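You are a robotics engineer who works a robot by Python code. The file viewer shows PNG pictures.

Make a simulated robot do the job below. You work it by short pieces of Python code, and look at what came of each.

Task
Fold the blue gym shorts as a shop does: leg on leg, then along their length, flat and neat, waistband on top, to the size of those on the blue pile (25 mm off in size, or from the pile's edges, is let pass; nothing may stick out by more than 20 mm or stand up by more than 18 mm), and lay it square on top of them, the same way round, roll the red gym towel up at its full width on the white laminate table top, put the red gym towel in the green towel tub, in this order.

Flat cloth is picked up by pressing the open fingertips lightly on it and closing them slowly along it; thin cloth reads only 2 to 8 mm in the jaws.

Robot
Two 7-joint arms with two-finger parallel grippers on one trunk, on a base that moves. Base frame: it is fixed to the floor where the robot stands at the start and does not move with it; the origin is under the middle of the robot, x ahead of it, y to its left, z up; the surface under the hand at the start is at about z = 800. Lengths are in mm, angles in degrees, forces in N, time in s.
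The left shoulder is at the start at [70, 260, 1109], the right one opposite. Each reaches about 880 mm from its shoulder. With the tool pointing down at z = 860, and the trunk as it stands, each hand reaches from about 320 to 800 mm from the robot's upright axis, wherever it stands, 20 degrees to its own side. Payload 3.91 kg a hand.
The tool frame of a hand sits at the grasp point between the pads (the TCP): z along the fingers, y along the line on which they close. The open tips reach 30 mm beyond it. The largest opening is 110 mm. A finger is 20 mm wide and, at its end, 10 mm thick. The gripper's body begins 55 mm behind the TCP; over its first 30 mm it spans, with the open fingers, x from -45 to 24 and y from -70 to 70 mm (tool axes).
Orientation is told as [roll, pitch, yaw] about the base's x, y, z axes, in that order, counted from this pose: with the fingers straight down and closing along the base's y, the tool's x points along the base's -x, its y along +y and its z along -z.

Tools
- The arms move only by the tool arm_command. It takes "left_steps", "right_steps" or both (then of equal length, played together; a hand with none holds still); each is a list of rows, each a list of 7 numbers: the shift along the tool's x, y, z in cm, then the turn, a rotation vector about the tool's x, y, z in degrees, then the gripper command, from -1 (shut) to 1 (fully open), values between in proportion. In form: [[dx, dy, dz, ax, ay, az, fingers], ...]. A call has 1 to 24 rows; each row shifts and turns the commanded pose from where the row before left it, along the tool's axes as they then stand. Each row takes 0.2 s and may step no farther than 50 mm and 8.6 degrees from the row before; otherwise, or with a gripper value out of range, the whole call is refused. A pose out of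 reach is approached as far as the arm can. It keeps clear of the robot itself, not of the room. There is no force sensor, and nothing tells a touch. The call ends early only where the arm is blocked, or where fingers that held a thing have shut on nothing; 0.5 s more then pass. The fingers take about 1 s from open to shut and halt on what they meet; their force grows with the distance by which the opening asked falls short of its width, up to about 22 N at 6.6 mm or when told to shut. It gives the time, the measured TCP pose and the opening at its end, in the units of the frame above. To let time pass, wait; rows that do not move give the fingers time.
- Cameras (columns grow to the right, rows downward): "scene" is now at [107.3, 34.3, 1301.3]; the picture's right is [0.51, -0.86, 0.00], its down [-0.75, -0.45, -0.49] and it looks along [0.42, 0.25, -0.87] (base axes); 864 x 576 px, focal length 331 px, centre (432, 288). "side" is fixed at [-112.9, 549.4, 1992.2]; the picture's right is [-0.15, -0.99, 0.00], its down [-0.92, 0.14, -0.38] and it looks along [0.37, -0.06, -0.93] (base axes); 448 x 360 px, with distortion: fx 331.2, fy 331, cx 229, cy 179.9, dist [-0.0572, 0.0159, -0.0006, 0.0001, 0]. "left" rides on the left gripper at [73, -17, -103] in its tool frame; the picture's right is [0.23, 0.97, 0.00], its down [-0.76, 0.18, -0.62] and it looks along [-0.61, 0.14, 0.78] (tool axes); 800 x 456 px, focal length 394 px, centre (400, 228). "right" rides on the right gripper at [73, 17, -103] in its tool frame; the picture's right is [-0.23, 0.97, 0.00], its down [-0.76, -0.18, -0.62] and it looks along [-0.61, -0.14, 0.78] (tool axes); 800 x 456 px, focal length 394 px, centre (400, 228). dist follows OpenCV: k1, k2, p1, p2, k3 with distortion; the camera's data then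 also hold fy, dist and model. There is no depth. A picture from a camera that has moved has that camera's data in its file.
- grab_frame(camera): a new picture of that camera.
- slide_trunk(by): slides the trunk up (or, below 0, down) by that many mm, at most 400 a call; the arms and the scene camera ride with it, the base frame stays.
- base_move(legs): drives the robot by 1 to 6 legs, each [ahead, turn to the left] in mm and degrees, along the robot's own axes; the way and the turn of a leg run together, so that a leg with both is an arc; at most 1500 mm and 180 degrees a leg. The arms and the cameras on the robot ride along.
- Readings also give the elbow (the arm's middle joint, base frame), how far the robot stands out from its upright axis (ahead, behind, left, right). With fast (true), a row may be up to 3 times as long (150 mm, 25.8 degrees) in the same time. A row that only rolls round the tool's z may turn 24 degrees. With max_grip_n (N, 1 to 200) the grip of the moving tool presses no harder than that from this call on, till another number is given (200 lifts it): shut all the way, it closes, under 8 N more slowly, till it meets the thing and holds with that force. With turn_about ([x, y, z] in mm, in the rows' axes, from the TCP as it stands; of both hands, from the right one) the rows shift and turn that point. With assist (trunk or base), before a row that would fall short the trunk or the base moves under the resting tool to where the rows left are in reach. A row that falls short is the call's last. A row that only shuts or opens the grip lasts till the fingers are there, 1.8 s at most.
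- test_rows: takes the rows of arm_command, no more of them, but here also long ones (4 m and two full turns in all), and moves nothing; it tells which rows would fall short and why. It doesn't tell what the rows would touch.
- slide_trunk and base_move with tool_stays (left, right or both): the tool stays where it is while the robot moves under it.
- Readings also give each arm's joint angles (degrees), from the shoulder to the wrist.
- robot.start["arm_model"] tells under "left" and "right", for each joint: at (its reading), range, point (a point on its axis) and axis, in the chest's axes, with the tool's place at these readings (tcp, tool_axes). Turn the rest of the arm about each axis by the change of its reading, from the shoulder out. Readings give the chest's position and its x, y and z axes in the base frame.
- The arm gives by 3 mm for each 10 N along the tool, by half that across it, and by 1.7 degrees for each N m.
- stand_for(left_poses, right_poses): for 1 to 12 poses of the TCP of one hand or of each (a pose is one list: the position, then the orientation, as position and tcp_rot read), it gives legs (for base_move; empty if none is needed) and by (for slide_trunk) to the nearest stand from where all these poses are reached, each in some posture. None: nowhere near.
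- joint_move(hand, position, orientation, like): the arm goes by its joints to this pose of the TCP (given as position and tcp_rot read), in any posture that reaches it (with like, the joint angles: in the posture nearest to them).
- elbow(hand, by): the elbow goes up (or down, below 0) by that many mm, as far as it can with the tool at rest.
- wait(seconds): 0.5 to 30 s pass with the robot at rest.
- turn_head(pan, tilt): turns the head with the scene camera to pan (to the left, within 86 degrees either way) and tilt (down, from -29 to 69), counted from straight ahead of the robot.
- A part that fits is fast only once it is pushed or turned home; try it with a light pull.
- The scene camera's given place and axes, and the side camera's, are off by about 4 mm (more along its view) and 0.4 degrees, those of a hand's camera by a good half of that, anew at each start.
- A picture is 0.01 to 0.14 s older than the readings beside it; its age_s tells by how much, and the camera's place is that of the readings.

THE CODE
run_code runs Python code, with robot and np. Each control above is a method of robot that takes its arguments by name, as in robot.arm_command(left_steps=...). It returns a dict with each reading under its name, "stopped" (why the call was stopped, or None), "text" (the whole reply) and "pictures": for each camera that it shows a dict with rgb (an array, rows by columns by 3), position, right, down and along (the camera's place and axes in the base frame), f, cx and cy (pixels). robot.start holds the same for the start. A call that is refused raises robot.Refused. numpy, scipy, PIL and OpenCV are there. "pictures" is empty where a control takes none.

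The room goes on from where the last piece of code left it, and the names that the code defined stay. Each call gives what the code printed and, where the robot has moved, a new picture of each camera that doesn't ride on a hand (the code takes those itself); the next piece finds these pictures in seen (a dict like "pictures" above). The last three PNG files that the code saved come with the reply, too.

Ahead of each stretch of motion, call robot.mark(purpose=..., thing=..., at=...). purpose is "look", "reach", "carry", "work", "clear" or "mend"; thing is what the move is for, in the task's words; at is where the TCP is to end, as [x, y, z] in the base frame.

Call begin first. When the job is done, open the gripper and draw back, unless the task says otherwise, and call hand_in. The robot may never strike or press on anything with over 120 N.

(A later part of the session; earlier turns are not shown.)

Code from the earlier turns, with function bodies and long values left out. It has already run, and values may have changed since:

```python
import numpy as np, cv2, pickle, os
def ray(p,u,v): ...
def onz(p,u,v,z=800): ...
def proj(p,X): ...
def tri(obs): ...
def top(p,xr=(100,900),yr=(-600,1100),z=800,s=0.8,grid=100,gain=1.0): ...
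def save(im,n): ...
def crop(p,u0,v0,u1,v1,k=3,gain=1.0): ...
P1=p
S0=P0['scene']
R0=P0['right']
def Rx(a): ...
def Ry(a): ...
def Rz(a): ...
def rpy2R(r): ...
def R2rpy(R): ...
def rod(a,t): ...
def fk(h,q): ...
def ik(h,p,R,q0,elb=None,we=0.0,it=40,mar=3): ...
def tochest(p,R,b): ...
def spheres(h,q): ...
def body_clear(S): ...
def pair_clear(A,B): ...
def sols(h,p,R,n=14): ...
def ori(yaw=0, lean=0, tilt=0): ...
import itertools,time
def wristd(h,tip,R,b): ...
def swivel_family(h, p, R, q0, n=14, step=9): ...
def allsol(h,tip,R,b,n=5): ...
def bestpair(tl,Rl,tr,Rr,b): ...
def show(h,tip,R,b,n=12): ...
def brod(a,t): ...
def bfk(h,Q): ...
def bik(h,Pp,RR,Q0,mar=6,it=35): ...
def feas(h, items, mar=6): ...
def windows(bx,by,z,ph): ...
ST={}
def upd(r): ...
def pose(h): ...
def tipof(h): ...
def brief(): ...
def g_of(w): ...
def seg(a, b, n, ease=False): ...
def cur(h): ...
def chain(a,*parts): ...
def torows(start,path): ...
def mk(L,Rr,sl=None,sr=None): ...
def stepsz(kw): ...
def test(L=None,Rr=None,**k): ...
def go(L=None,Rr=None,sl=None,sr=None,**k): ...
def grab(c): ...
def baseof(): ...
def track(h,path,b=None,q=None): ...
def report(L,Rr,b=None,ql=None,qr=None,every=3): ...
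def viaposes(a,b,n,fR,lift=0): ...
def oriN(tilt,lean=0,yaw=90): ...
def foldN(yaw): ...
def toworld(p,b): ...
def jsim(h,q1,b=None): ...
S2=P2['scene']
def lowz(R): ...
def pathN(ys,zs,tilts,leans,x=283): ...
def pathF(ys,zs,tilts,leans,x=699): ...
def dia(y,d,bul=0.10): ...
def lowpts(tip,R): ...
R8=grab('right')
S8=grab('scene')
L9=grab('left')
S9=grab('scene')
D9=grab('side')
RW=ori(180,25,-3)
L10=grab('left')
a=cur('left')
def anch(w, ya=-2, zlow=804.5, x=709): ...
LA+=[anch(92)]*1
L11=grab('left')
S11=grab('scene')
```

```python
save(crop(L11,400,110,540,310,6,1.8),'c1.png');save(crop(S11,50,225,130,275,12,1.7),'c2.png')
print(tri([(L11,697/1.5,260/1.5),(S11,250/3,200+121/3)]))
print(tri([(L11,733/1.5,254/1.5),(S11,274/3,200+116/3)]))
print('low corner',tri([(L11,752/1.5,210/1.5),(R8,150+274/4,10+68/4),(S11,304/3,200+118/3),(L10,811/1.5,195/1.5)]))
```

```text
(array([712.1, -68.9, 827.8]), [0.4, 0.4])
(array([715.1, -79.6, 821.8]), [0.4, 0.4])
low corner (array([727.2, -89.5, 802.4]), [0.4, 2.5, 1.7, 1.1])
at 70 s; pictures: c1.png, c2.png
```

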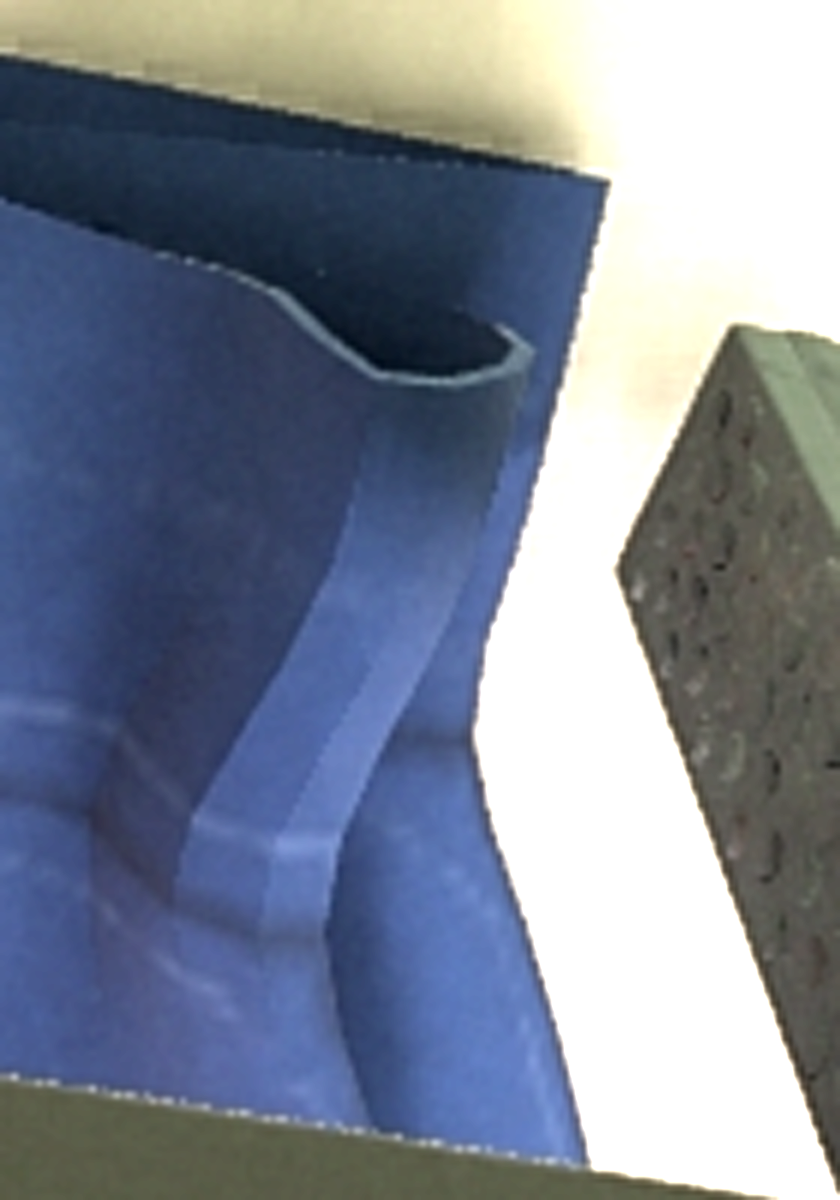

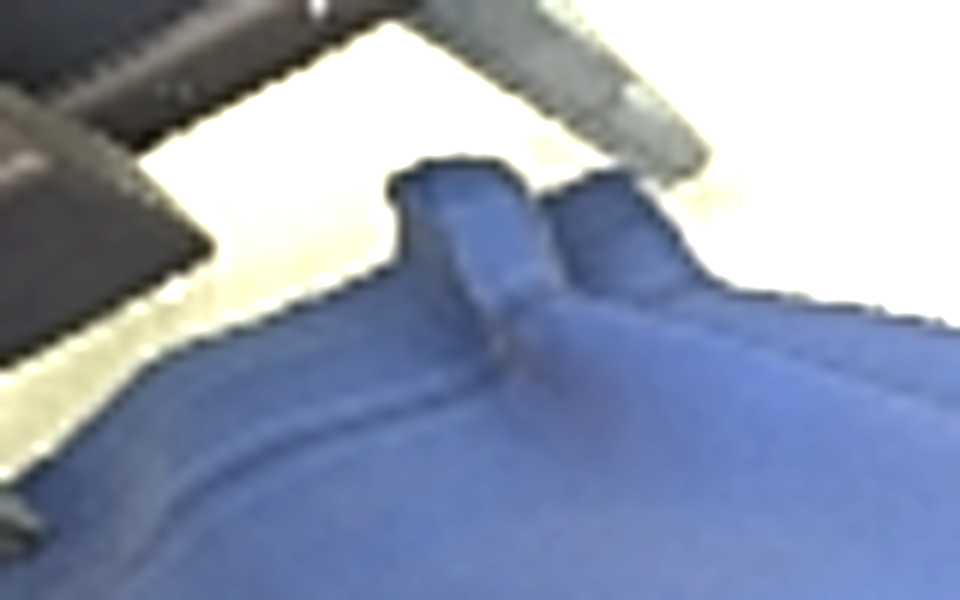

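```python
save(crop(S11,185,145,365,295,7,1.7),'c1.png')
HD=np.arange(-50,71,5)
ph=[('L pick','left',(452,80,805),ori(90)),('R pick','right',(452,-138,805),ori(90)),
    ('L up','left',(452,40,1100),ori(90)),('R up','right',(452,-178,1100),ori(90)),
    ('L start','left',(416,-200,1085),ori(180)),('R start','right',(634,-200,1085),ori(180,10)),
    ('L mid','left',(416,-340,960),ori(180,0,10)),('R mid','right',(634,-340,960),ori(180,10,10)),
    ('L end30','left',(416,-478,838),ori(180,0,30)),('L end45','left',(416,-478,838),ori(180,0,45)),('R end45','right',(634,-478,838),ori(180,0,45))]
for b_ in [(0,-400),(0,-500),(20,-580),(-60,-500)]:
    windows(*b_,1150,ph)
```

```text
base 0 -400 1150              |    |    |    |    |    
L pick                       ###################...... (np.int64(-50), np.int64(40))
R pick                       ..............########### (np.int64(20), np.int64(70))
L up                         ...........#######....... (np.int64(5), np.int64(35))
R up                         ...............########## (np.int64(25), np.int64(70))
L start                      .......##########........ (np.int64(-15), np.int64(30))
R start                      ...............#######... (np.int64(25), np.int64(55))
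L mid                        ......#######............ (np.int64(-20), np.int64(10))
R mid                        ..........###########...# (np.int64(0), np.int64(70))
L end30                      #######.................. (np.int64(-50), np.int64(-20))
L end45                      ####..................... (np.int64(-50), np.int64(-35))
R end45                      ......################### (np.int64(-20), np.int64(70))
base 0 -500 1150              |    |    |    |    |    
L pick                       ###################...... (np.int64(-50), np.int64(40))
R pick                       .................######## (np.int64(35), np.int64(70))
L up                         ....#.................... (np.int64(-30), np.int64(-30))
R up                         ..................####### (np.int64(40), np.int64(70))
L start                      ........##########....... (np.int64(-10), np.int64(35))
R start                      ..................#####.. (np.int64(40), np.int64(60))
L mid                        ........########......... (np.int64(-10), np.int64(25))
R mid                        ............###########.. (np.int64(10), np.int64(60))
L end30                      ..#######................ (np.int64(-40), np.int64(-10))
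L end45                      #######.................. (np.int64(-50), np.int64(-20))
R end45                      .......################## (np.int64(-15), np.int64(70))
base 20 -580 1150              |    |    |    |    |    
L pick                       ########.#########....... (np.int64(-50), np.int64(35))
R pick                       ...................###### (np.int64(45), np.int64(70))
L up                         ....##................... (np.int64(-30), np.int64(-25))
R up                         ....................##### (np.int64(50), np.int64(70))
L start                      ..........#########...... (np.int64(0), np.int64(40))
R start                      .....................###. (np.int64(55), np.int64(65))
L mid                        ..........########....... (np.int64(0), np.int64(35))
R mid                        .............############ (np.int64(15), np.int64(70))
L end30                      .....######.............. (np.int64(-25), np.int64(0))
L end45                      ...#####................. (np.int64(-35), np.int64(-15))
R end45                      ........################# (np.int64(-10), np.int64(70))
base -60 -500 1150              |    |    |    |    |    
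L pick                       #################........ (np.int64(-50), np.int64(30))
R pick                       .................######## (np.int64(35), np.int64(70))
L up                         ..##..................... (np.int64(-40), np.int64(-35))
R up                         ..................####### (np.int64(40), np.int64(70))
L start                      ........#########........ (np.int64(-10), np.int64(30))
R start                      .....................#... (np.int64(55), np.int64(55))
L mid                        .....##########.......... (np.int64(-25), np.int64(20))
R mid                        .............##########.. (np.int64(15), np.int64(60))
L end30                      #########................ (np.int64(-50), np.int64(-10))
L end45                      ######................... (np.int64(-50), np.int64(-25))
R end45                      .........################ (np.int64(-5), np.int64(70))
at 70 s; pictures: c1.png
```

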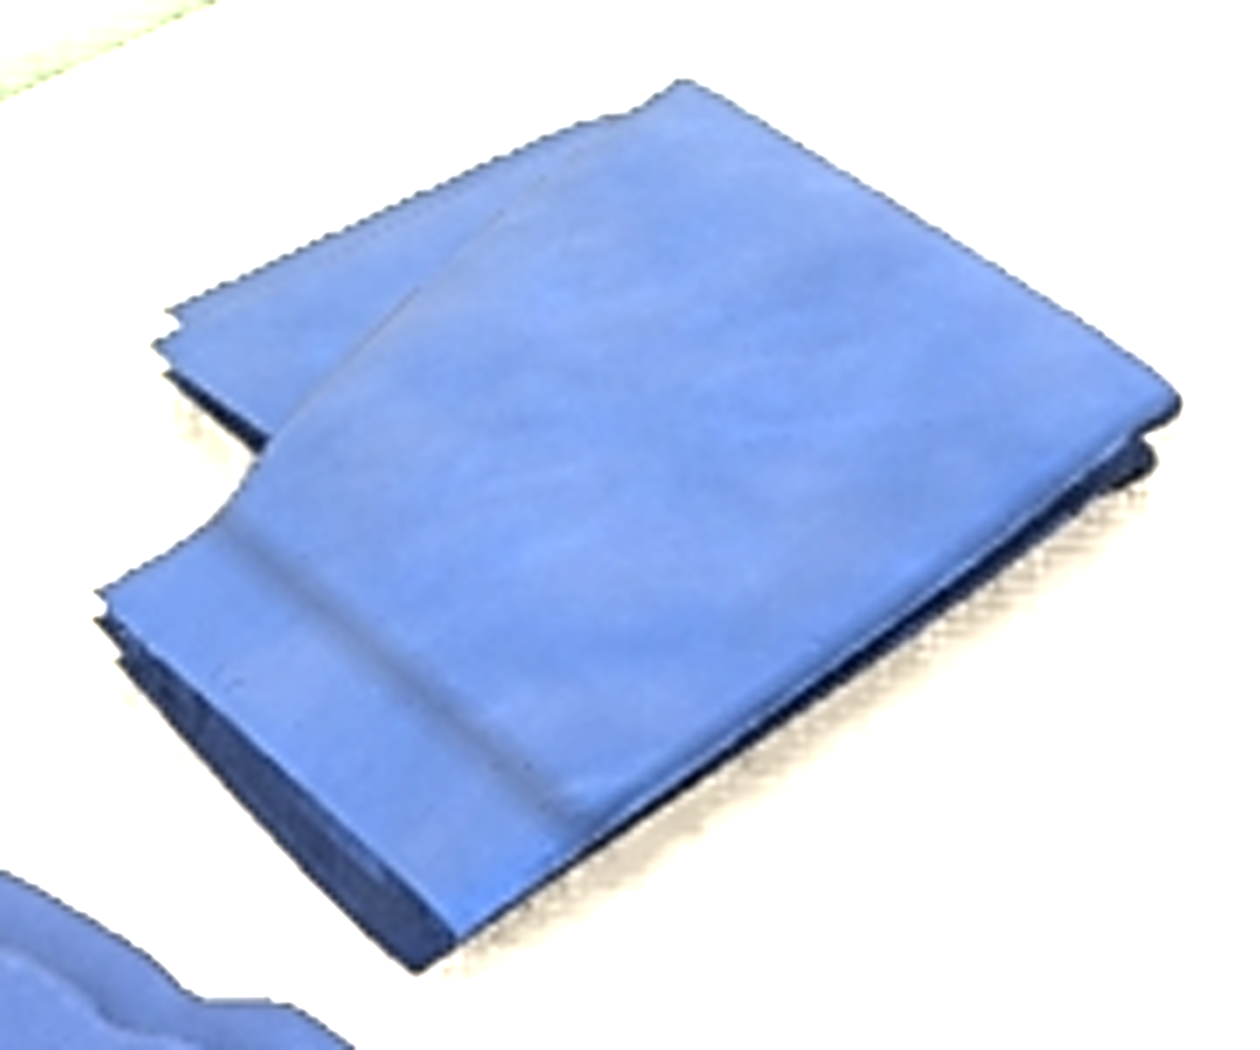

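```python
def laypose(h,s,t0,t1,lean):
    x=416 if h=='left' else 634
    return ((x,-205-273*s,1080-242*s),ori(180,lean,t0+(t1-t0)*s))
t0=time.time();found=[]
for t_0,t_1 in((45,30),(45,45),(60,35)):
  for z in (1109,1230):
    bs=[(bx,by,hd,z) for bx in(30,-40,-110) for by in range(-500,-951,-75) for hd in range(-10,61,10)]
    okL={};okR={}
    for lean in (-15,0):
        ok=np.ones(len(bs),bool)
        for s in(1,0):
            idx=np.where(ok)[0]
            if len(idx): ok[idx]=feas('left',[(*laypose('left',s,t_0,t_1,lean),bs[i]) for i in idx])
        okL[lean]=ok
    for lean in (0,15):
        ok=okL[-15]|okL[0]
        for s in(0,1):
            idx=np.where(ok)[0]
            if len(idx): ok[idx]=feas('right',[(*laypose('right',s,t_0,t_1,lean),bs[i]) for i in idx])
        okR[lean]=ok
    for ll,lr in((0,0),(-15,0),(0,15)):
        f=[bs[i][:3] for i in np.where(okL[ll]&okR[lr])[0]]
        print(t_0,t_1,z,ll,lr,f)
print(time.time()-t0)
```

```text
45 30 1109 0 0 []
45 30 1109 -15 0 []
45 30 1109 0 15 []
45 30 1230 0 0 []
45 30 1230 -15 0 []
45 30 1230 0 15 []
45 45 1109 0 0 []
45 45 1109 -15 0 []
45 45 1109 0 15 []
45 45 1230 0 0 []
45 45 1230 -15 0 []
45 45 1230 0 15 []
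60 35 1109 0 0 []
60 35 1109 -15 0 []
60 35 1109 0 15 []
60 35 1230 0 0 []
60 35 1230 -15 0 []
60 35 1230 0 15 []
2.4898829460144043
at 70 s; pictures: none, as the robot has not moved
```

```python
print('leg feet',onz(S11,474,351,0).round(),onz(S11,490,324,0).round(),'table corner',onz(S11,537,198,800).round(),onz(S11,331,95,800).round())
D11=grab('side')
for z in(100,200,300):
    print(z,[np.linalg.norm(onz(D11,u,v,z)[:2]-np.array([-196,-102])).round() for u,v in((298,300),(305,278),(322,259),(304,327))])
print('left leg',onz(D11,145,277,0).round(),onz(D11,79,267,800).round(),onz(D11,82,93,800).round())
c7=lambda u,v:(S11,185+u/7,145+v/7)
print('wb near top',tri([c7(458,938),(P1,484.2,294.2),(S0,696,390.4),(R0,205,129),(S2,611,338)]))
print('wb far top',tri([c7(96,593),(P1,442.5,223.8),(S0,717.6,289.4),(S2,590.5,250)]))
print('fold far',tri([c7(683,79),(P1,529.2,170.3),(S2,715,225.5)]))
print('fold near',tri([c7(1181,403),(P1,602,246.7),(R0,22.5,180.5)]))
print('hem far',tri([c7(167,311),(P1,453.8,183.7),(S0,773.6,261.4),(R0,259,303.2)]))
print('wb near low',tri([c7(416,972),(P1,420+322/6,150+877/6),(S0,664+88/5,240+705/5),(R0,200+122/5,110+107/5)]))
print(ST['stands out'])
save(crop(D11,270,230,448,360,5,1.5),'c1.png')
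```

```text
leg feet [ 149. -741.    0.] [ 174. -893.    0.] table corner [ 115. -800.  800.] [ 863. -802.  800.]
100 [np.float64(287.0), np.float64(289.0), np.float64(301.0), np.float64(273.0)]
200 [np.float64(306.0), np.float64(302.0), np.float64(301.0), np.float64(292.0)]
300 [np.float64(325.0), np.float64(317.0), np.float64(305.0), np.float64(312.0)]
left leg [ 154. 1006.    0.] [ 114. 1055.  800.] [ 873. 1059.  800.]
wb near top (array([ 386.8, -234.9,  820.2]), [0.5, 1.5, 1.5, 2.7, 1.5])
wb far top (array([ 573.4, -233.9,  825.5]), [1.1, 1.1, 1.8, 0.5])
fold far (array([ 657.6, -492.7,  829. ]), [2.6, 0.5, 2.9])
fold near (array([ 394.8, -493.7,  827.6]), [0.4, 2.4, 2.1])
hem far (array([ 692.7, -313.3,  816.5]), [1.3, 1.5, 2.2, 1.8])
wb near low (array([ 400. , -222.4,  804.3]), [0.6, 1.2, 1.2, 2.1])
[810.0, 280.0, 510.0, 610.0]
at 70 s; pictures: c1.png
```

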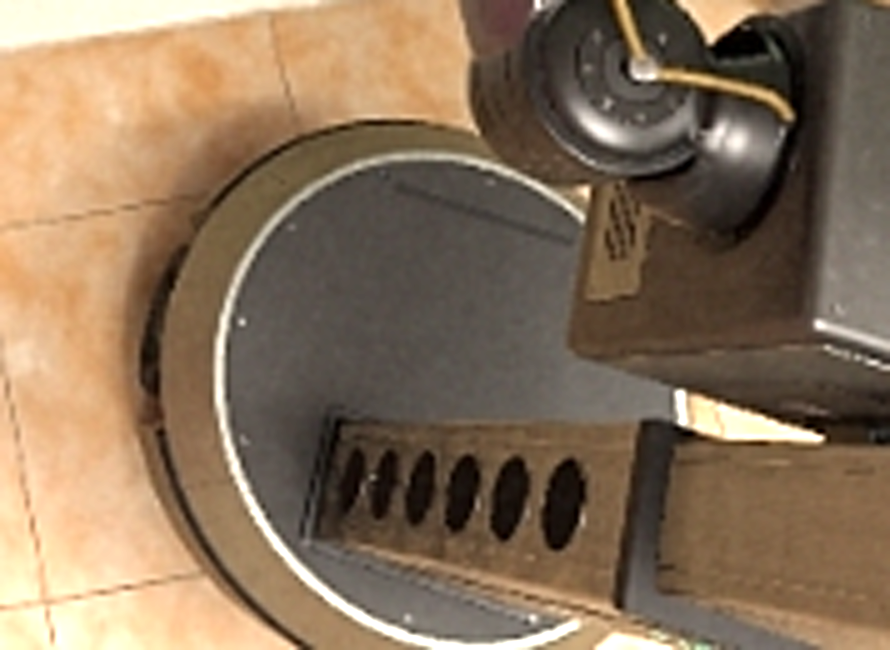

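```python
def lp(h,s): return (416 if h=='left' else 634,-205-270*s,1080-238*s)
ph=[('L pick','left',(452,80,805),ori(90)),('R pick','right',(452,-138,805),ori(90)),
    ('L up','left',(452,20,1095),ori(90)),('R up','right',(452,-198,1095),ori(90,0,10))]
for s,tl,tr in((0,0,25),(0.4,-15,25),(0.4,-30,35),(0.7,-20,30),(0.7,-35,45),(0.85,-20,35),(0.85,-35,45),(1,0,30),(1,20,45),(1,30,55)):
    ph+=[('L s%.2f t%d'%(s,tl),'left',lp('left',s),ori(180,-5,tl)),('R s%.2f t%d'%(s,tr),'right',lp('right',s),ori(180,10,tr))]
for b_ in [(10,-420,1150)]:
    windows(*b_,ph)
```

```text
base 10 -420 1150              |    |    |    |    |    
L pick                       ####################..... (np.int64(-50), np.int64(45))
R pick                       ...............########## (np.int64(25), np.int64(70))
L up                         ...........#######....... (np.int64(5), np.int64(35))
R up                         .............############ (np.int64(15), np.int64(70))
L s0.00 t0                   .......##########........ (np.int64(-15), np.int64(30))
R s0.00 t25                  ............###########.. (np.int64(10), np.int64(60))
L s0.40 t-15                 ........##########....... (np.int64(-10), np.int64(35))
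R s0.40 t25                  .........################ (np.int64(-5), np.int64(70))
L s0.40 t-30                 ........############..... (np.int64(-10), np.int64(45))
R s0.40 t35                  ........################# (np.int64(-10), np.int64(70))
L s0.70 t-20                 .......##########........ (np.int64(-15), np.int64(30))
R s0.70 t30                  .......################## (np.int64(-15), np.int64(70))
L s0.70 t-35                 ........##########....... (np.int64(-10), np.int64(35))
R s0.70 t45                  ......################### (np.int64(-20), np.int64(70))
L s0.85 t-20                 ......##########......... (np.int64(-20), np.int64(25))
R s0.85 t35                  ......################### (np.int64(-20), np.int64(70))
L s0.85 t-35                 .......###########....... (np.int64(-15), np.int64(35))
R s0.85 t45                  .....#################### (np.int64(-25), np.int64(70))
L s1.00 t0                   ...#########............. (np.int64(-35), np.int64(5))
R s1.00 t30                  ......################### (np.int64(-20), np.int64(70))
L s1.00 t20                  #########................ (np.int64(-50), np.int64(-10))
R s1.00 t45                  .....#################### (np.int64(-25), np.int64(70))
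L s1.00 t30                  #######.................. (np.int64(-50), np.int64(-20))
R s1.00 t55                  .....#################### (np.int64(-25), np.int64(70))
at 70 s; pictures: none, as the robot has not moved
```

```python
def pair_about(c,yaw,z,tl,tr,ll=0,lr=0,sep=218,w=0):
    # c: centre xy; yaw 90 = pick, 180 = place
    u=Rz(yaw-90)@np.array([0,1,0.]);Q=Rz(yaw-180)
    c=np.array([c[0],c[1],z],float)
    return (c+u*sep/2,Q@ori(180,ll,tl),w),(c-u*sep/2,Q@ori(180,lr,tr),w)
def seq(keys):
    L=[];Rr=[]
    for (k0,_),(k1,n) in zip(keys[:-1],keys[1:]):
        for t in np.arange(1,n+1)/n:
            k=np.array(k0,float)*(1-t)+np.array(k1,float)*t
            a,b_=pair_about(k[:2],*k[2:]);L.append(a);Rr.append(b_)
    return L,Rr
K1=[((452,-29,90,900,0,0,0,0),0),((452,-29,90,805,0,0,0,0),3),((452,-60,90,1095,0,0,0,0),8),((525,-195,180,1095,0,25,0,8),12),((525,-394,180,915,-22,32,-5,10),8)]
K2=[((525,-394,180,915,-22,32,-5,10),0),((525,-476,180,840,20,45,-5,8),8)]
for zt in(1109,1150):
    b1=(10,-420,27,zt);print(zt)
    L,Rr=seq(K1);ql,qr=report(L,Rr,b1,[115,30,-120,60,-65,20,-70],[115,0,-120,80,-65,20,60],every=3)
    for hd in(15,0,-13): ql,qr=report(L[-1:]*2,Rr[-1:]*2,(10,-420,hd,zt),ql,qr)
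    L,Rr=seq(K2);report(L,Rr,(10,-420,-13,zt),ql,qr,every=3)
```

```text
1109
0 [115, 18, -134, 78, -59, 30, -147] 0 [110, -11, -112, 77, -69, 25, 115] 0 pair 69 body 80 27
3 [109, 20, -126, 77, -65, 24, -150] 0 [109, -11, -116, 79, -64, 24, 118] 0 pair 69 body 85 28
6 [122, 16, -130, 77, -67, 36, -150] 0 [123, -9, -117, 82, -62, 37, 119] 0 pair 69 body 73 19
9 [132, 10, -136, 69, -72, 51, -157] 0 [137, -10, -121, 78, -61, 53, 115] 0 pair 69 body 53 7
12 [139, 9, -137, 74, -71, 55, -137] 0 [142, -9, -127, 76, -61, 56, 94] 0 pair 65 body 49 7
15 [142, 10, -130, 86, -67, 52, -101] 0 [140, -3, -127, 77, -62, 46, 68] 0 pair 60 body 51 20
18 [144, 8, -124, 93, -64, 52, -66] 0 [136, 4, -124, 79, -60, 36, 45] 0 pair 55 body 45 38
21 [144, 2, -118, 93, -61, 52, -34] 0 [132, 12, -120, 78, -55, 32, 21] 0 pair 52 body 31 56
24 [137, -1, -111, 95, -56, 47, -14] 0 [127, 25, -114, 91, -54, 21, 13] 0 pair 50 body 24 86
27 [125, -4, -106, 97, -50, 38, -5] 0 [120, 40, -112, 106, -53, 9, 10] 0 pair 52 body 24 117
30 [113, -10, -104, 94, -48, 29, -3] 0 [111, 55, -109, 115, -51, 1, 1] 0 pair 58 body 25 141
0 [112, 4, -103, 107, -49, 22, 5] 0 [106, 36, -106, 102, -48, 5, -2] 0 pair 58 body 52 113
1 [112, 4, -103, 107, -49, 22, 5] 0 [106, 37, -105, 102, -49, 5, -3] 0 pair 58 body 52 114
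0 [112, 21, -104, 122, -51, 14, 15] 0 [103, 14, -104, 83, -47, 13, -10] 0 pair 58 body 85 75
1 [112, 21, -104, 122, -51, 14, 15] 0 [103, 14, -104, 83, -47, 13, -10] 0 pair 58 body 84 75
0 [115, 37, -106, 136, -53, 10, 25] 0 [103, -6, -105, 63, -46, 24, -18] 0 pair 58 body 111 38
1 [115, 37, -106, 136, -52, 10, 25] 0 [103, -6, -105, 63, -46, 24, -18] 0 pair 58 body 111 38
0 [116, 30, -107, 133, -54, 11, 27] 0 [101, -4, -104, 64, -45, 23, -19] 0 pair 54 body 100 43
3 [117, 11, -113, 122, -58, 18, 32] 0 [96, 2, -103, 67, -41, 23, -23] 0 pair 45 body 64 56
6 [117, -7, -120, 106, -63, 29, 31] 0 [90, 8, -102, 68, -38, 24, -28] 0 pair 39 body 29 66
7 [115, -13, -121, 99, -67, 33, 28] 0 [89, 9, -101, 67, -37, 26, -30] 0 pair 39 body 21 68
1150
0 [110, 18, -134, 78, -57, 27, -147] 0 [105, -11, -114, 76, -67, 21, 115] 0 pair 69 body 82 29
3 [104, 20, -124, 75, -64, 20, -151] 0 [103, -11, -116, 77, -65, 19, 116] 0 pair 69 body 87 31
6 [117, 18, -128, 79, -66, 31, -148] 0 [118, -9, -116, 83, -63, 31, 120] 0 pair 69 body 78 24
9 [129, 13, -133, 74, -69, 45, -152] 0 [132, -8, -118, 81, -61, 46, 118] 0 pair 69 body 61 12
12 [135, 12, -133, 80, -69, 48, -132] 0 [137, -7, -124, 81, -60, 49, 98] 0 pair 65 body 57 13
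15 [138, 13, -128, 91, -65, 46, -97] 0 [136, -2, -125, 82, -61, 39, 72] 0 pair 60 body 57 25
18 [139, 10, -122, 97, -63, 45, -62] 0 [133, 6, -122, 83, -59, 30, 47] 0 pair 55 body 50 43
21 [139, 4, -116, 98, -60, 46, -30] 0 [128, 13, -118, 82, -54, 26, 22] 0 pair 52 body 34 62
24 [132, -1, -111, 98, -55, 41, -12] 0 [122, 26, -114, 93, -52, 16, 13] 0 pair 50 body 27 90
27 [121, -5, -107, 98, -51, 33, -5] 0 [115, 41, -111, 107, -51, 4, 9] 0 pair 52 body 28 119
30 [107, -10, -105, 94, -49, 24, -6] 0 [104, 55, -109, 114, -48, -3, -2] 0 pair 58 body 28 142
0 [106, 4, -104, 106, -51, 17, 2] 0 [101, 37, -106, 102, -46, 1, -5] 0 pair 58 body 54 115
1 [106, 4, -104, 106, -50, 17, 2] 0 [100, 37, -105, 102, -47, 1, -6] 0 pair 58 body 54 115
0 [107, 21, -105, 122, -52, 9, 13] 0 [98, 14, -103, 83, -46, 10, -13] 0 pair 58 body 86 77
1 [107, 21, -105, 122, -51, 9, 13] 0 [98, 14, -103, 83, -46, 10, -13] 0 pair 58 body 86 77
0 [109, 36, -107, 135, -53, 3, 22] 0 [98, -6, -104, 62, -46, 20, -21] 0 pair 58 body 112 40
1 [109, 36, -108, 135, -52, 3, 22] 0 [98, -6, -104, 62, -46, 20, -21] 0 pair 58 body 112 40
0 [110, 30, -109, 132, -55, 4, 25] 0 [96, -4, -104, 63, -45, 20, -23] 0 pair 54 body 101 44
3 [112, 11, -115, 121, -59, 12, 31] 0 [91, 2, -102, 65, -41, 20, -27] 0 pair 45 body 66 55
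6 [111, -8, -121, 104, -64, 24, 30] 0 [86, 7, -101, 65, -38, 23, -33] 0 pair 39 body 33 64
7 [108, -13, -122, 96, -68, 28, 27] 0 [84, 8, -101, 64, -37, 25, -34] 0 pair 39 body 24 66
at 70 s; pictures: none, as the robot has not moved
```

```python
def rebase(P_,b_from,b_to):
    # pose given in the world for base b_from -> world pose at base b_to with the same arm posture
    Q=Rz(b_to[2]-b_from[2]);p=Q@(np.array(P_[0])-[b_from[0],b_from[1],0])+[b_to[0],b_to[1],0]
    return (p,Q@P_[1],P_[2])
b1=(10,-420,27)
Lp,Rp=pair_about((445,-45),90,925,0,0,w=64)
Lt,Rt=rebase(Lp,b1,baseof()),rebase(Rp,b1,baseof())
print(Lt[0],Rt[0])
a=cur('left')
LA=chain(a,((a[0]+[-8,0,30],a[1],92),2))
LA+=seg(LA[-1],Lt,22);RA=seg(cur('right'),Rt,24,True)
LA=[(p+[0,0,25*np.sin(np.pi*i/23)],R,w) for i,(p,R,w) in enumerate(LA)]
report(LA,RA,every=4);test(LA,RA)
```

```text
[ 451.15081002 -169.63433044  925.        ] [ 274.78510525 -297.77151544  925.        ]
0 [94, 25, -117, 34, -57, 8, -46] 0 [136, 45, -135, 109, -71, 26, 44] 0 pair 504 body 97 125
4 [101, 32, -115, 53, -60, 6, -58] 0 [133, 40, -130, 112, -69, 26, 59] 0 pair 506 body 107 115
8 [107, 34, -118, 64, -62, 11, -76] 0 [129, 30, -125, 112, -65, 26, 79] 0 pair 494 body 109 97
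12 [112, 32, -121, 70, -63, 18, -95] 0 [126, 19, -121, 109, -62, 27, 97] 0 pair 415 body 106 74
16 [116, 29, -124, 74, -64, 24, -115] 0 [124, 7, -119, 101, -60, 29, 110] 0 pair 269 body 98 50
20 [118, 23, -127, 78, -66, 29, -134] 0 [122, -4, -118, 91, -60, 32, 119] 0 pair 143 body 88 30
23 [120, 18, -129, 81, -66, 32, -148] 0 [121, -9, -117, 84, -61, 34, 122] 0 pair 69 body 78 21
left_steps 24 max mm 18.8 max deg 6.6
right_steps 24 max mm 22.8 max deg 2.1
every row is in reach
at 70 s; pictures: scene, side
```

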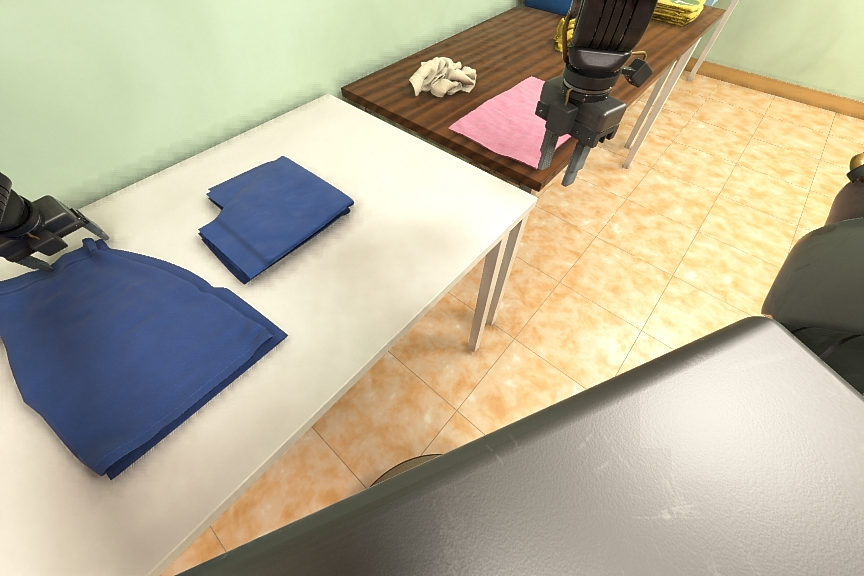

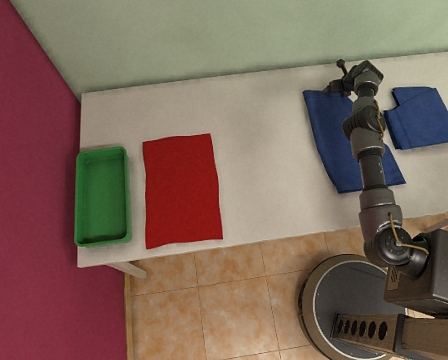

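```python
a=cur('left');RW2=ori(180,22,2)
def outer(w,yo,zlow,x=709):
    ax=-RW2[:,1] if RW2[1,1]<0 else RW2[:,1]
    return (np.array([x,yo,zlow+lowz(RW2)])+ax*w/2,RW2,w)
LA=chain(a,((a[0]+[0,0,28],a[1],92),3),(outer(92,-67,838),2),(outer(92,-70,805),5),(outer(92,-70,805),4),(outer(92,-70,845,700),3))
test(LA)
robot.mark(purpose="mend",thing="blue gym shorts",at=[698,-25,838])
r=go(LA)
L12=grab('left');S12=grab('scene')
save(crop(L12,0,0,800,400,1.5,1.6),'c1.png');save(crop(S12,50,225,130,275,12,1.7),'c2.png')
```

```text
left_steps 17 max mm 13.7 max deg 3.0
every row is in reach
left tip - aim [ 0.   0.3 -0.6]
t 74.1 stopped None base [-196.1, -102.2, -27.0] chest z 1108.3
  left tip [700.  -23.7 849.8] rot [-1.7, 21.8, 179.6] w 91.7 q [95.4, 20.6, -120.1, 22.3, -64.8, 14.9, -54.2]
  right tip [  54.  -673.9  955.3] rot [0.1, -0.3, 75.5] w 43.2 q [132.6, 49.0, -127.6, 107.8, -78.7, 24.4, 39.8]
at 74 s; pictures: scene, side, c1.png, c2.png
```

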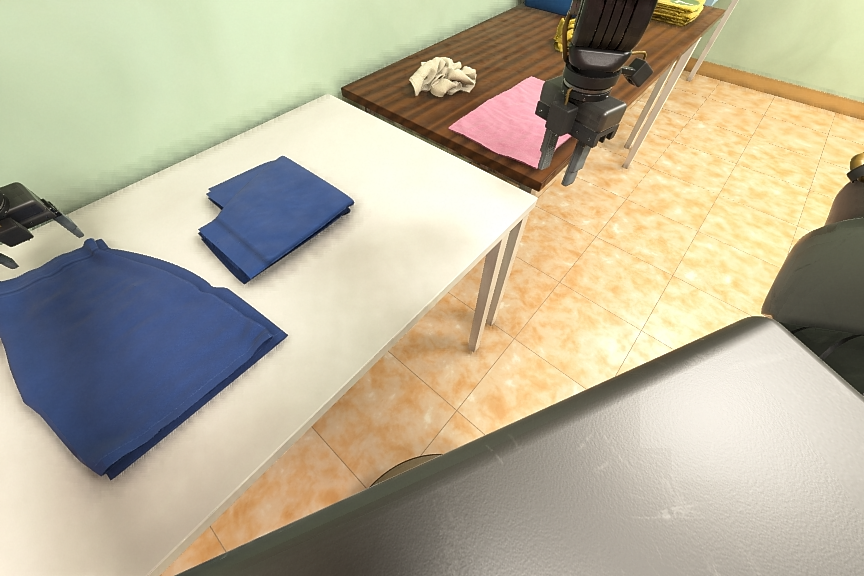

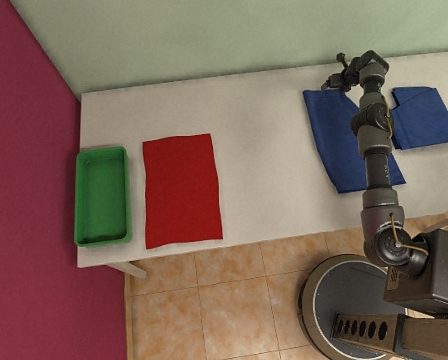

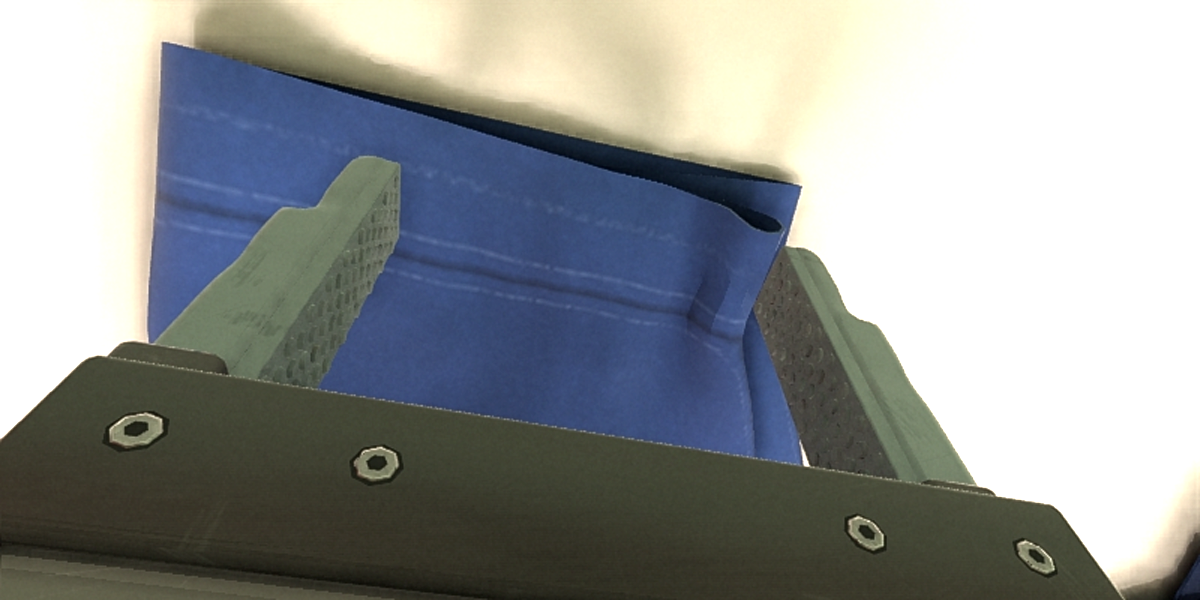

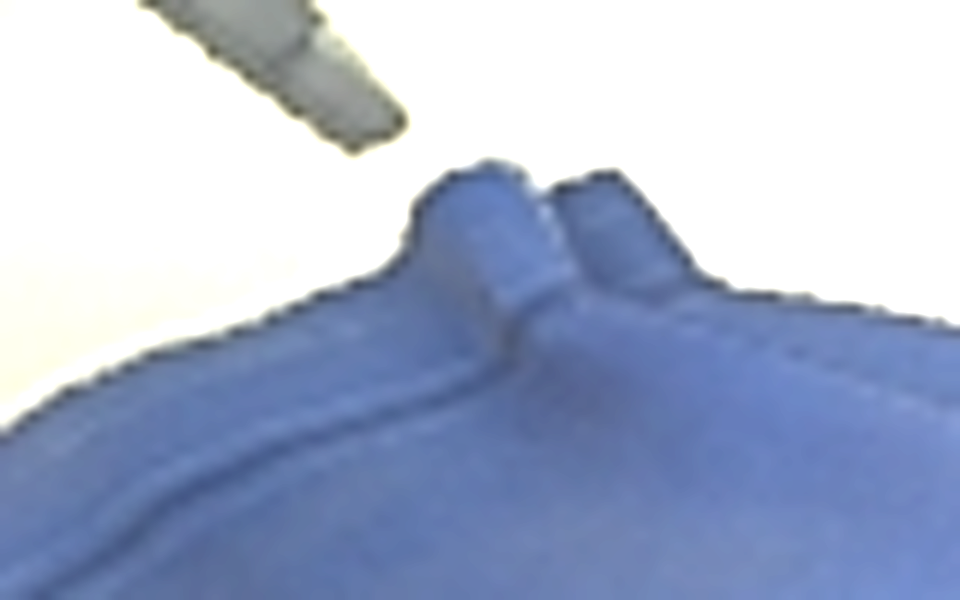

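```python
print(tri([(L12,762/1.5,231/1.5),(S12,50+465/12,225+165/12)]))
LA=seg(cur('left'),Lt,22,True);RA=seg(cur('right'),Rt,22,True)
LA=[(p+[0,0,25*np.sin(np.pi*(i+1)/22)],R,w) for i,(p,R,w) in enumerate(LA)]
t=test(LA,RA)
assert 'every row' in t['text']
robot.mark(purpose="reach",thing="blue gym shorts",at=[445,64,955])
r=go(LA,RA)
L13=grab('left');R13=grab('right');S13=grab('scene')
def legs_to(x,y,hd,rev=False):
    bx,by,bh=ST['robot x, y, heading'];az=np.degrees(np.arctan2(y-by,x-bx));d=float(np.hypot(x-bx,y-by))
    wrap=lambda a:float((a+180)%360-180)
    if rev: az+=180;d=-d
    return [[0,wrap(az-bh)],[d,0],[0,wrap(hd-az)]]
lg=legs_to(8,-418,27);print(lg)
r=upd(robot.base_move(legs=lg));brief()
```

```text
(array([712.5, -74.9, 824. ]), [2.5, 2.5])
left_steps 22 max mm 16.3 max deg 8.2
right_steps 22 max mm 24.8 max deg 2.2
every row is in reach
left tip - aim [-0.3  0.6 -0.2]
right tip - aim [-0.5  0.  -0.2]
t 79.0 stopped None base [-196.1, -102.2, -27.0] chest z 1108.8
  left tip [ 450.9 -169.   924.8] rot [0.1, 0.2, 36.0] w 64.6 q [117.8, 19.6, -124.4, 80.0, -70.5, 30.0, -149.4]
  right tip [ 274.3 -297.7  924.8] rot [0.0, -0.2, 35.9] w 62.9 q [116.6, -7.4, -109.4, 83.0, -70.1, 28.9, 118.2]
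[[0, -30.1256110209942], [376.0138960198147, 0], [0, 84.1256110209942]]
t 86.5 stopped None base [3.4, -404.4, 27.6] chest z 1108.8
  left tip [432.2  80.6 924.6] rot [0.1, 0.1, 90.2] w 64.6 q [117.8, 19.4, -124.4, 80.0, -70.5, 30.0, -149.6]
  right tip [ 434.4 -137.1  924.3] rot [0.0, -0.1, 90.4] w 62.9 q [116.5, -7.4, -109.5, 82.8, -70.3, 28.9, 117.9]
at 86 s; pictures: scene, side
```

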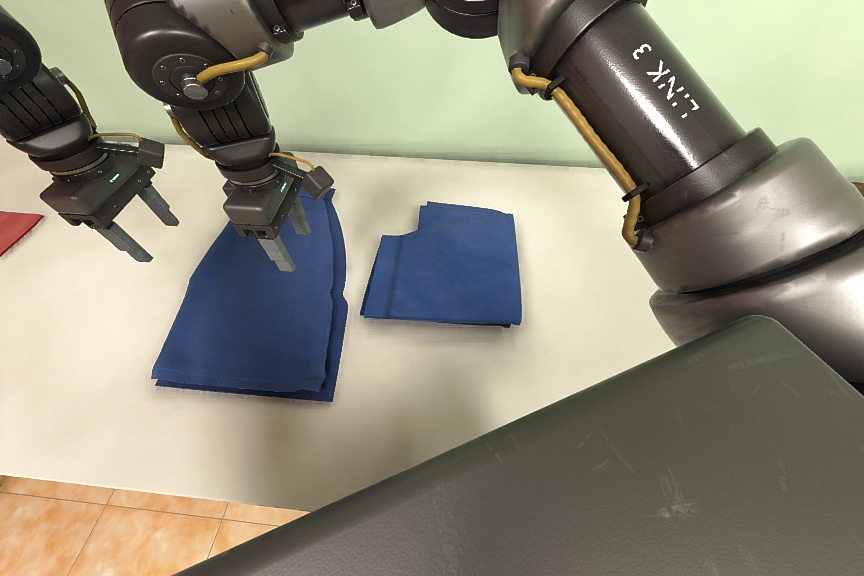

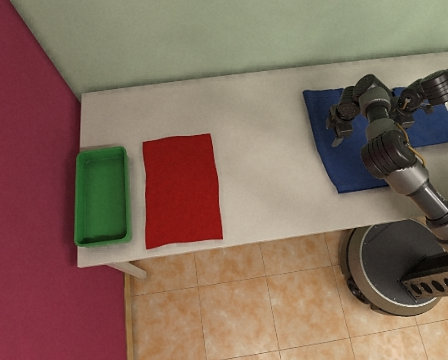

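```python
L14=grab('left');R14=grab('right');S14=grab('scene')
save(np.hstack([top(L14,xr=(200,780),yr=(-260,160),z=810,s=1.7,grid=50,gain=1.4),top(R14,xr=(200,780),yr=(-260,160),z=810,s=1.7,grid=50,gain=1.5)]),'t1.png')
save(np.hstack([top(S14,xr=(200,780),yr=(-260,160),z=810,s=1.7,grid=50,gain=1.4),top(S14,xr=(200,780),yr=(-580,-160),z=825,s=1.7,grid=50,gain=1.5)]),'t2.png')
save(crop(S14,340,185,540,345,7,1.5),'c1.png')
```

```text
at 86 s; pictures: t1.png, t2.png, c1.png
```

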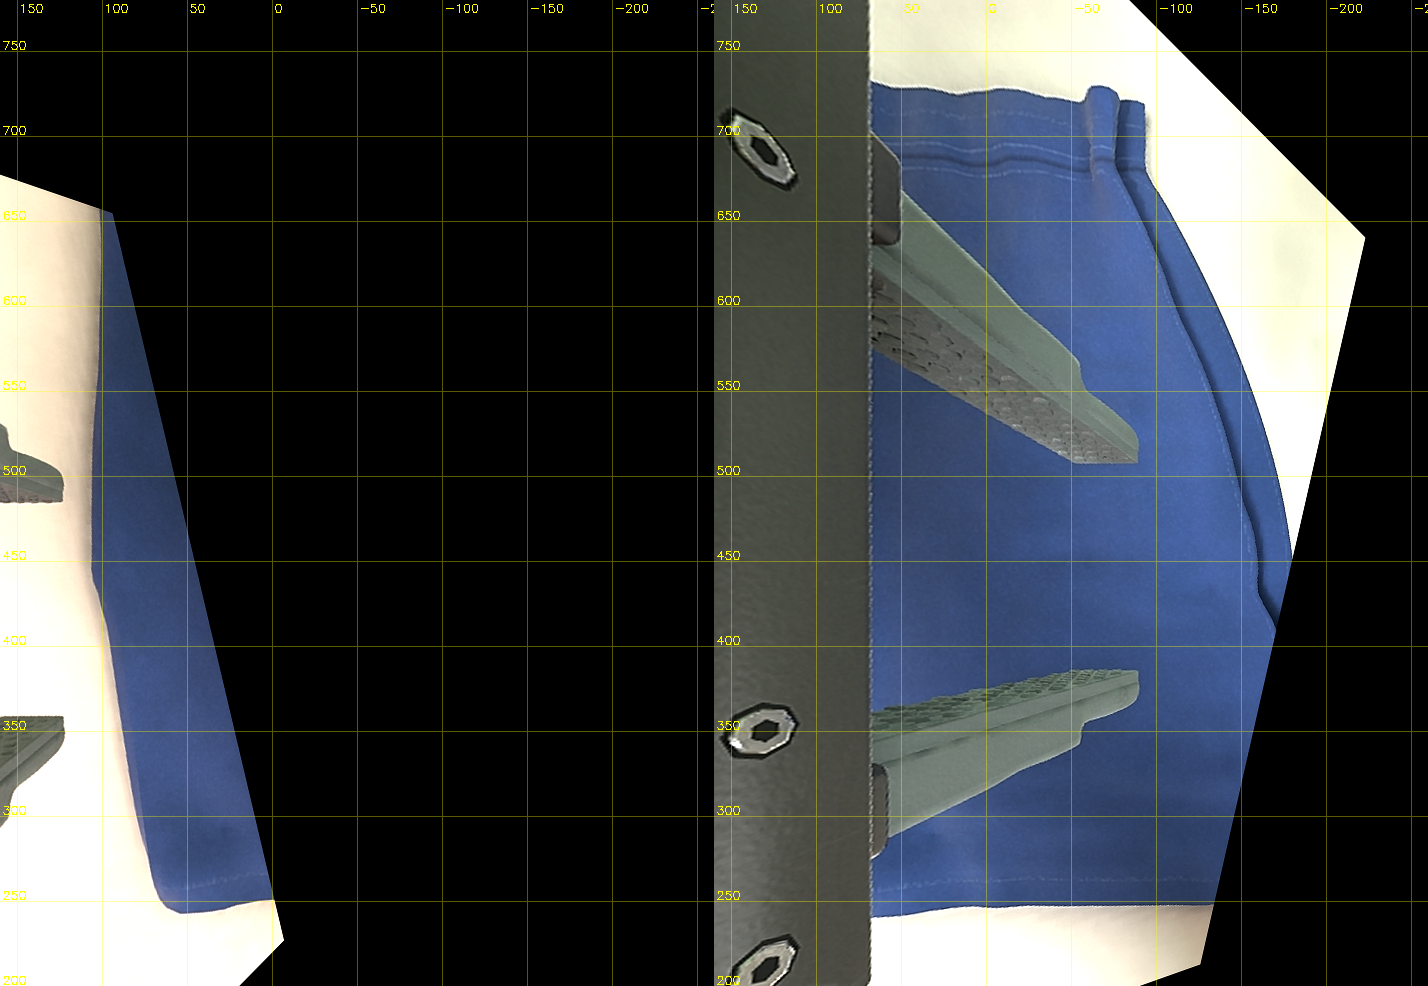

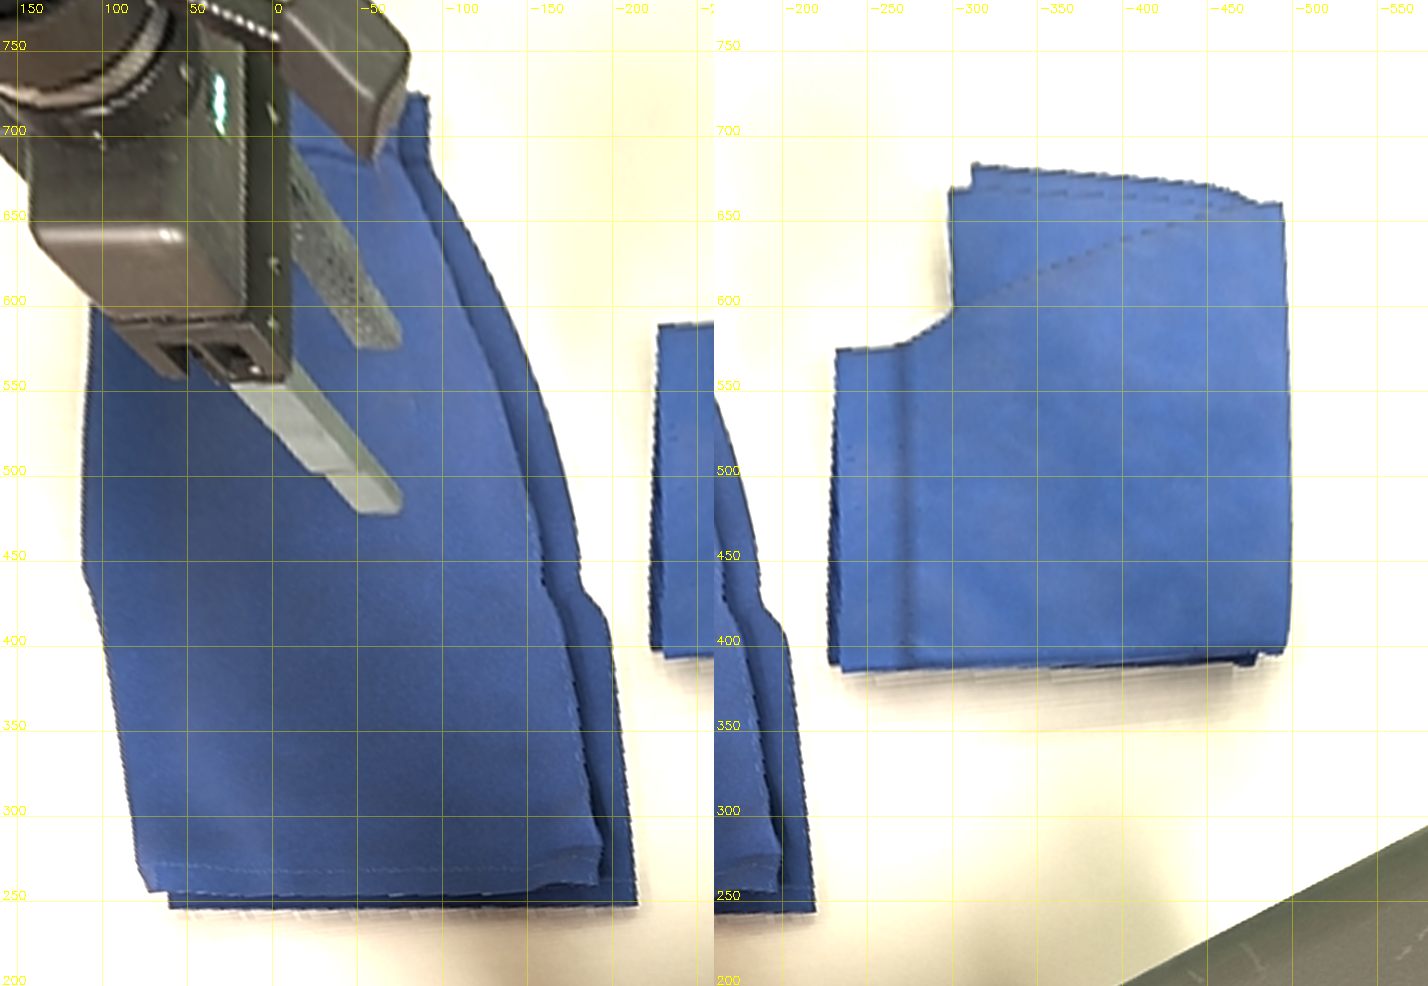

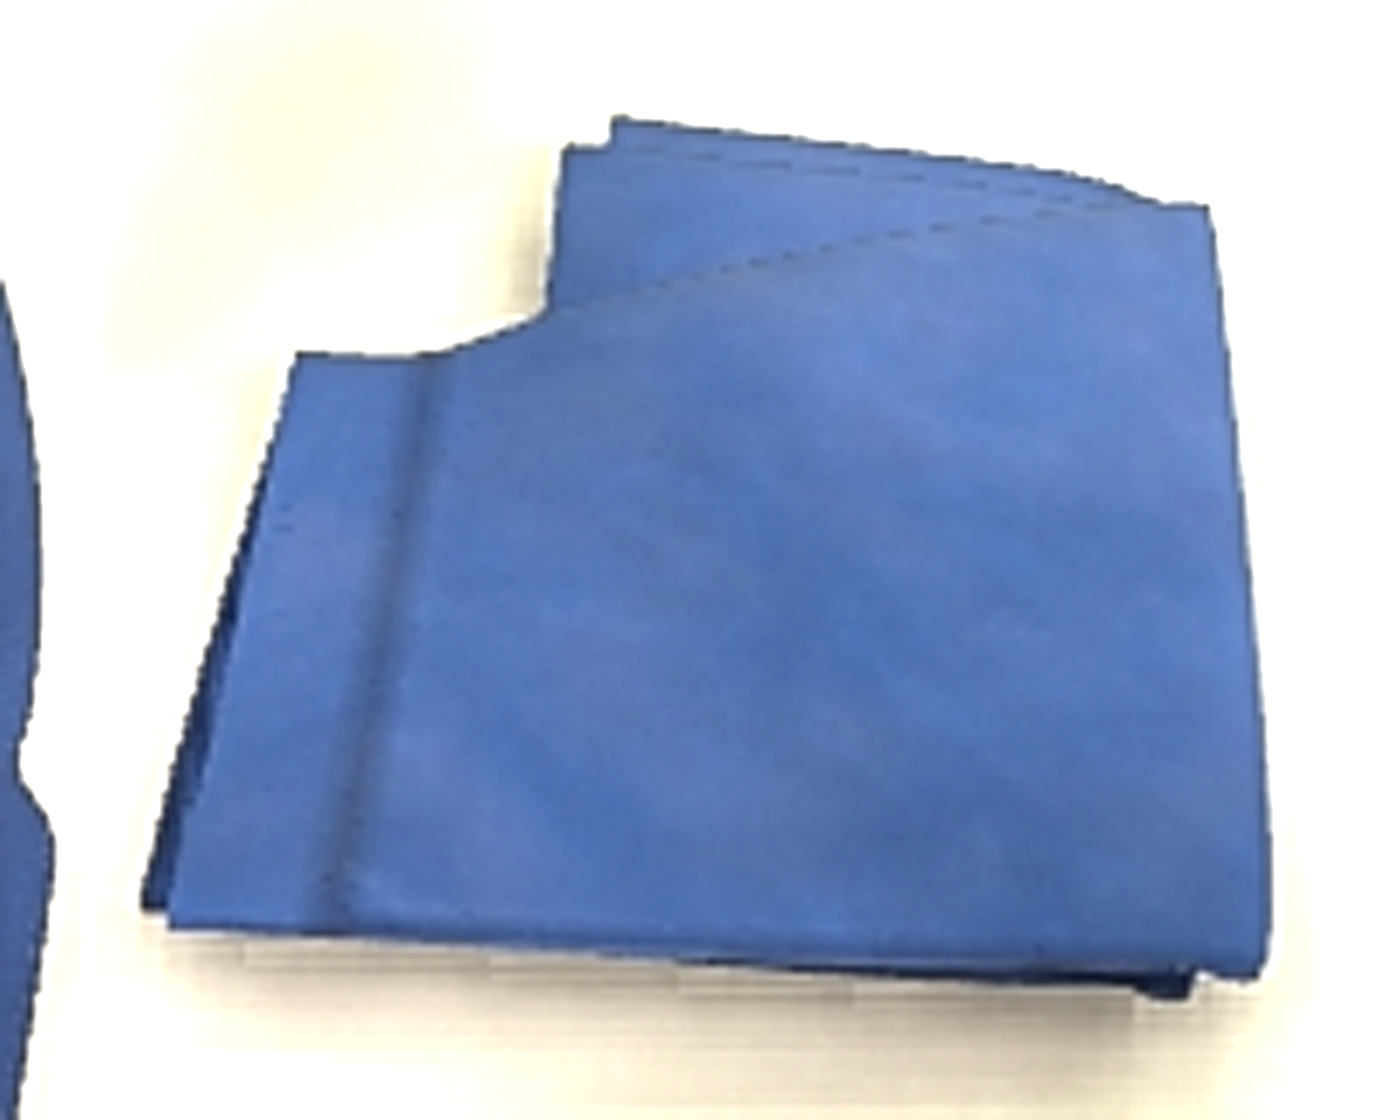

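```python
RE=ori(180,0,-5)
RA=seg(cur('right'),((470,-148,842),RE,34),12,True)
t=test(None,RA);report(None,RA,every=6)
robot.mark(purpose="mend",thing="blue gym shorts",at=[470,-148,840])
r=go(None,RA)
R15=grab('right');S15=grab('scene')
save(crop(R15,0,0,800,400,1.5,1.6),'c1.png')
save(np.hstack([top(R15,xr=(300,560),yr=(-230,-90),z=z,s=3.5,grid=20,gain=1.6) for z in(806,815)]),'t1.png')
```

```text
right_steps 12 max mm 9.3 max deg 9.3
every row is in reach
0 [118, 19, -124, 80, -70, 30, -150]  [119, -8, -115, 84, -63, 32, 116] 0 pair 69 body 80 24
6 [118, 19, -124, 80, -70, 30, -150]  [115, -10, -121, 80, -61, 32, 63] 0 pair 63 body 80 25
11 [118, 19, -124, 80, -70, 30, -150]  [110, -11, -122, 76, -64, 30, 24] 0 pair 59 body 80 27
Traceback (most recent call last):
  File "code50", line 6, in <module>
    r=go(None,RA)
  File "code12", line 48, in go
    kw=mk(L,Rr,sl,sr);r=upd(robot.arm_command(**kw,**k))
                            ~~~~~~~~~~~~~~~~~^^^^^^^^^^
Refused: row 5 steps farther than a row can; nothing moved
at 86 s; pictures: scene, side
```

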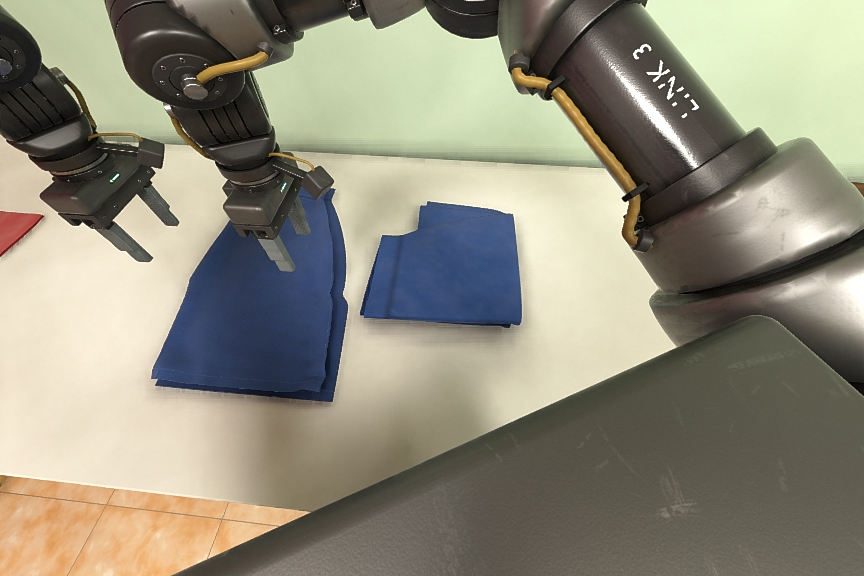

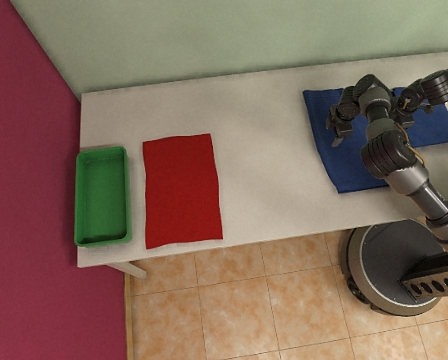

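```python
RA=seg(cur('right'),((470,-148,842),RE,34),14,True)
r=go(None,RA)
R15=grab('right');S15=grab('scene')
save(crop(R15,0,0,800,400,1.5,1.6),'c1.png')
save(np.hstack([top(R15,xr=(300,560),yr=(-230,-90),z=z,s=3.5,grid=20,gain=1.6) for z in(806,815)]),'t1.png')
```

```text
right tip - aim [-0.5  0.3  0.8]
t 89.7 stopped None base [3.4, -404.4, 27.6] chest z 1107.9
  left tip [432.2  80.7 924.8] rot [0.1, 0.1, 90.2] w 64.6 q [117.9, 19.4, -124.4, 79.9, -70.6, 30.1, -149.7]
  right tip [ 469.5 -147.7  842.8] rot [4.9, 0.0, 179.9] w 34.2 q [111.9, -11.9, -124.8, 76.5, -60.8, 31.8, 25.8]
at 90 s; pictures: scene, side, c1.png, t1.png
```

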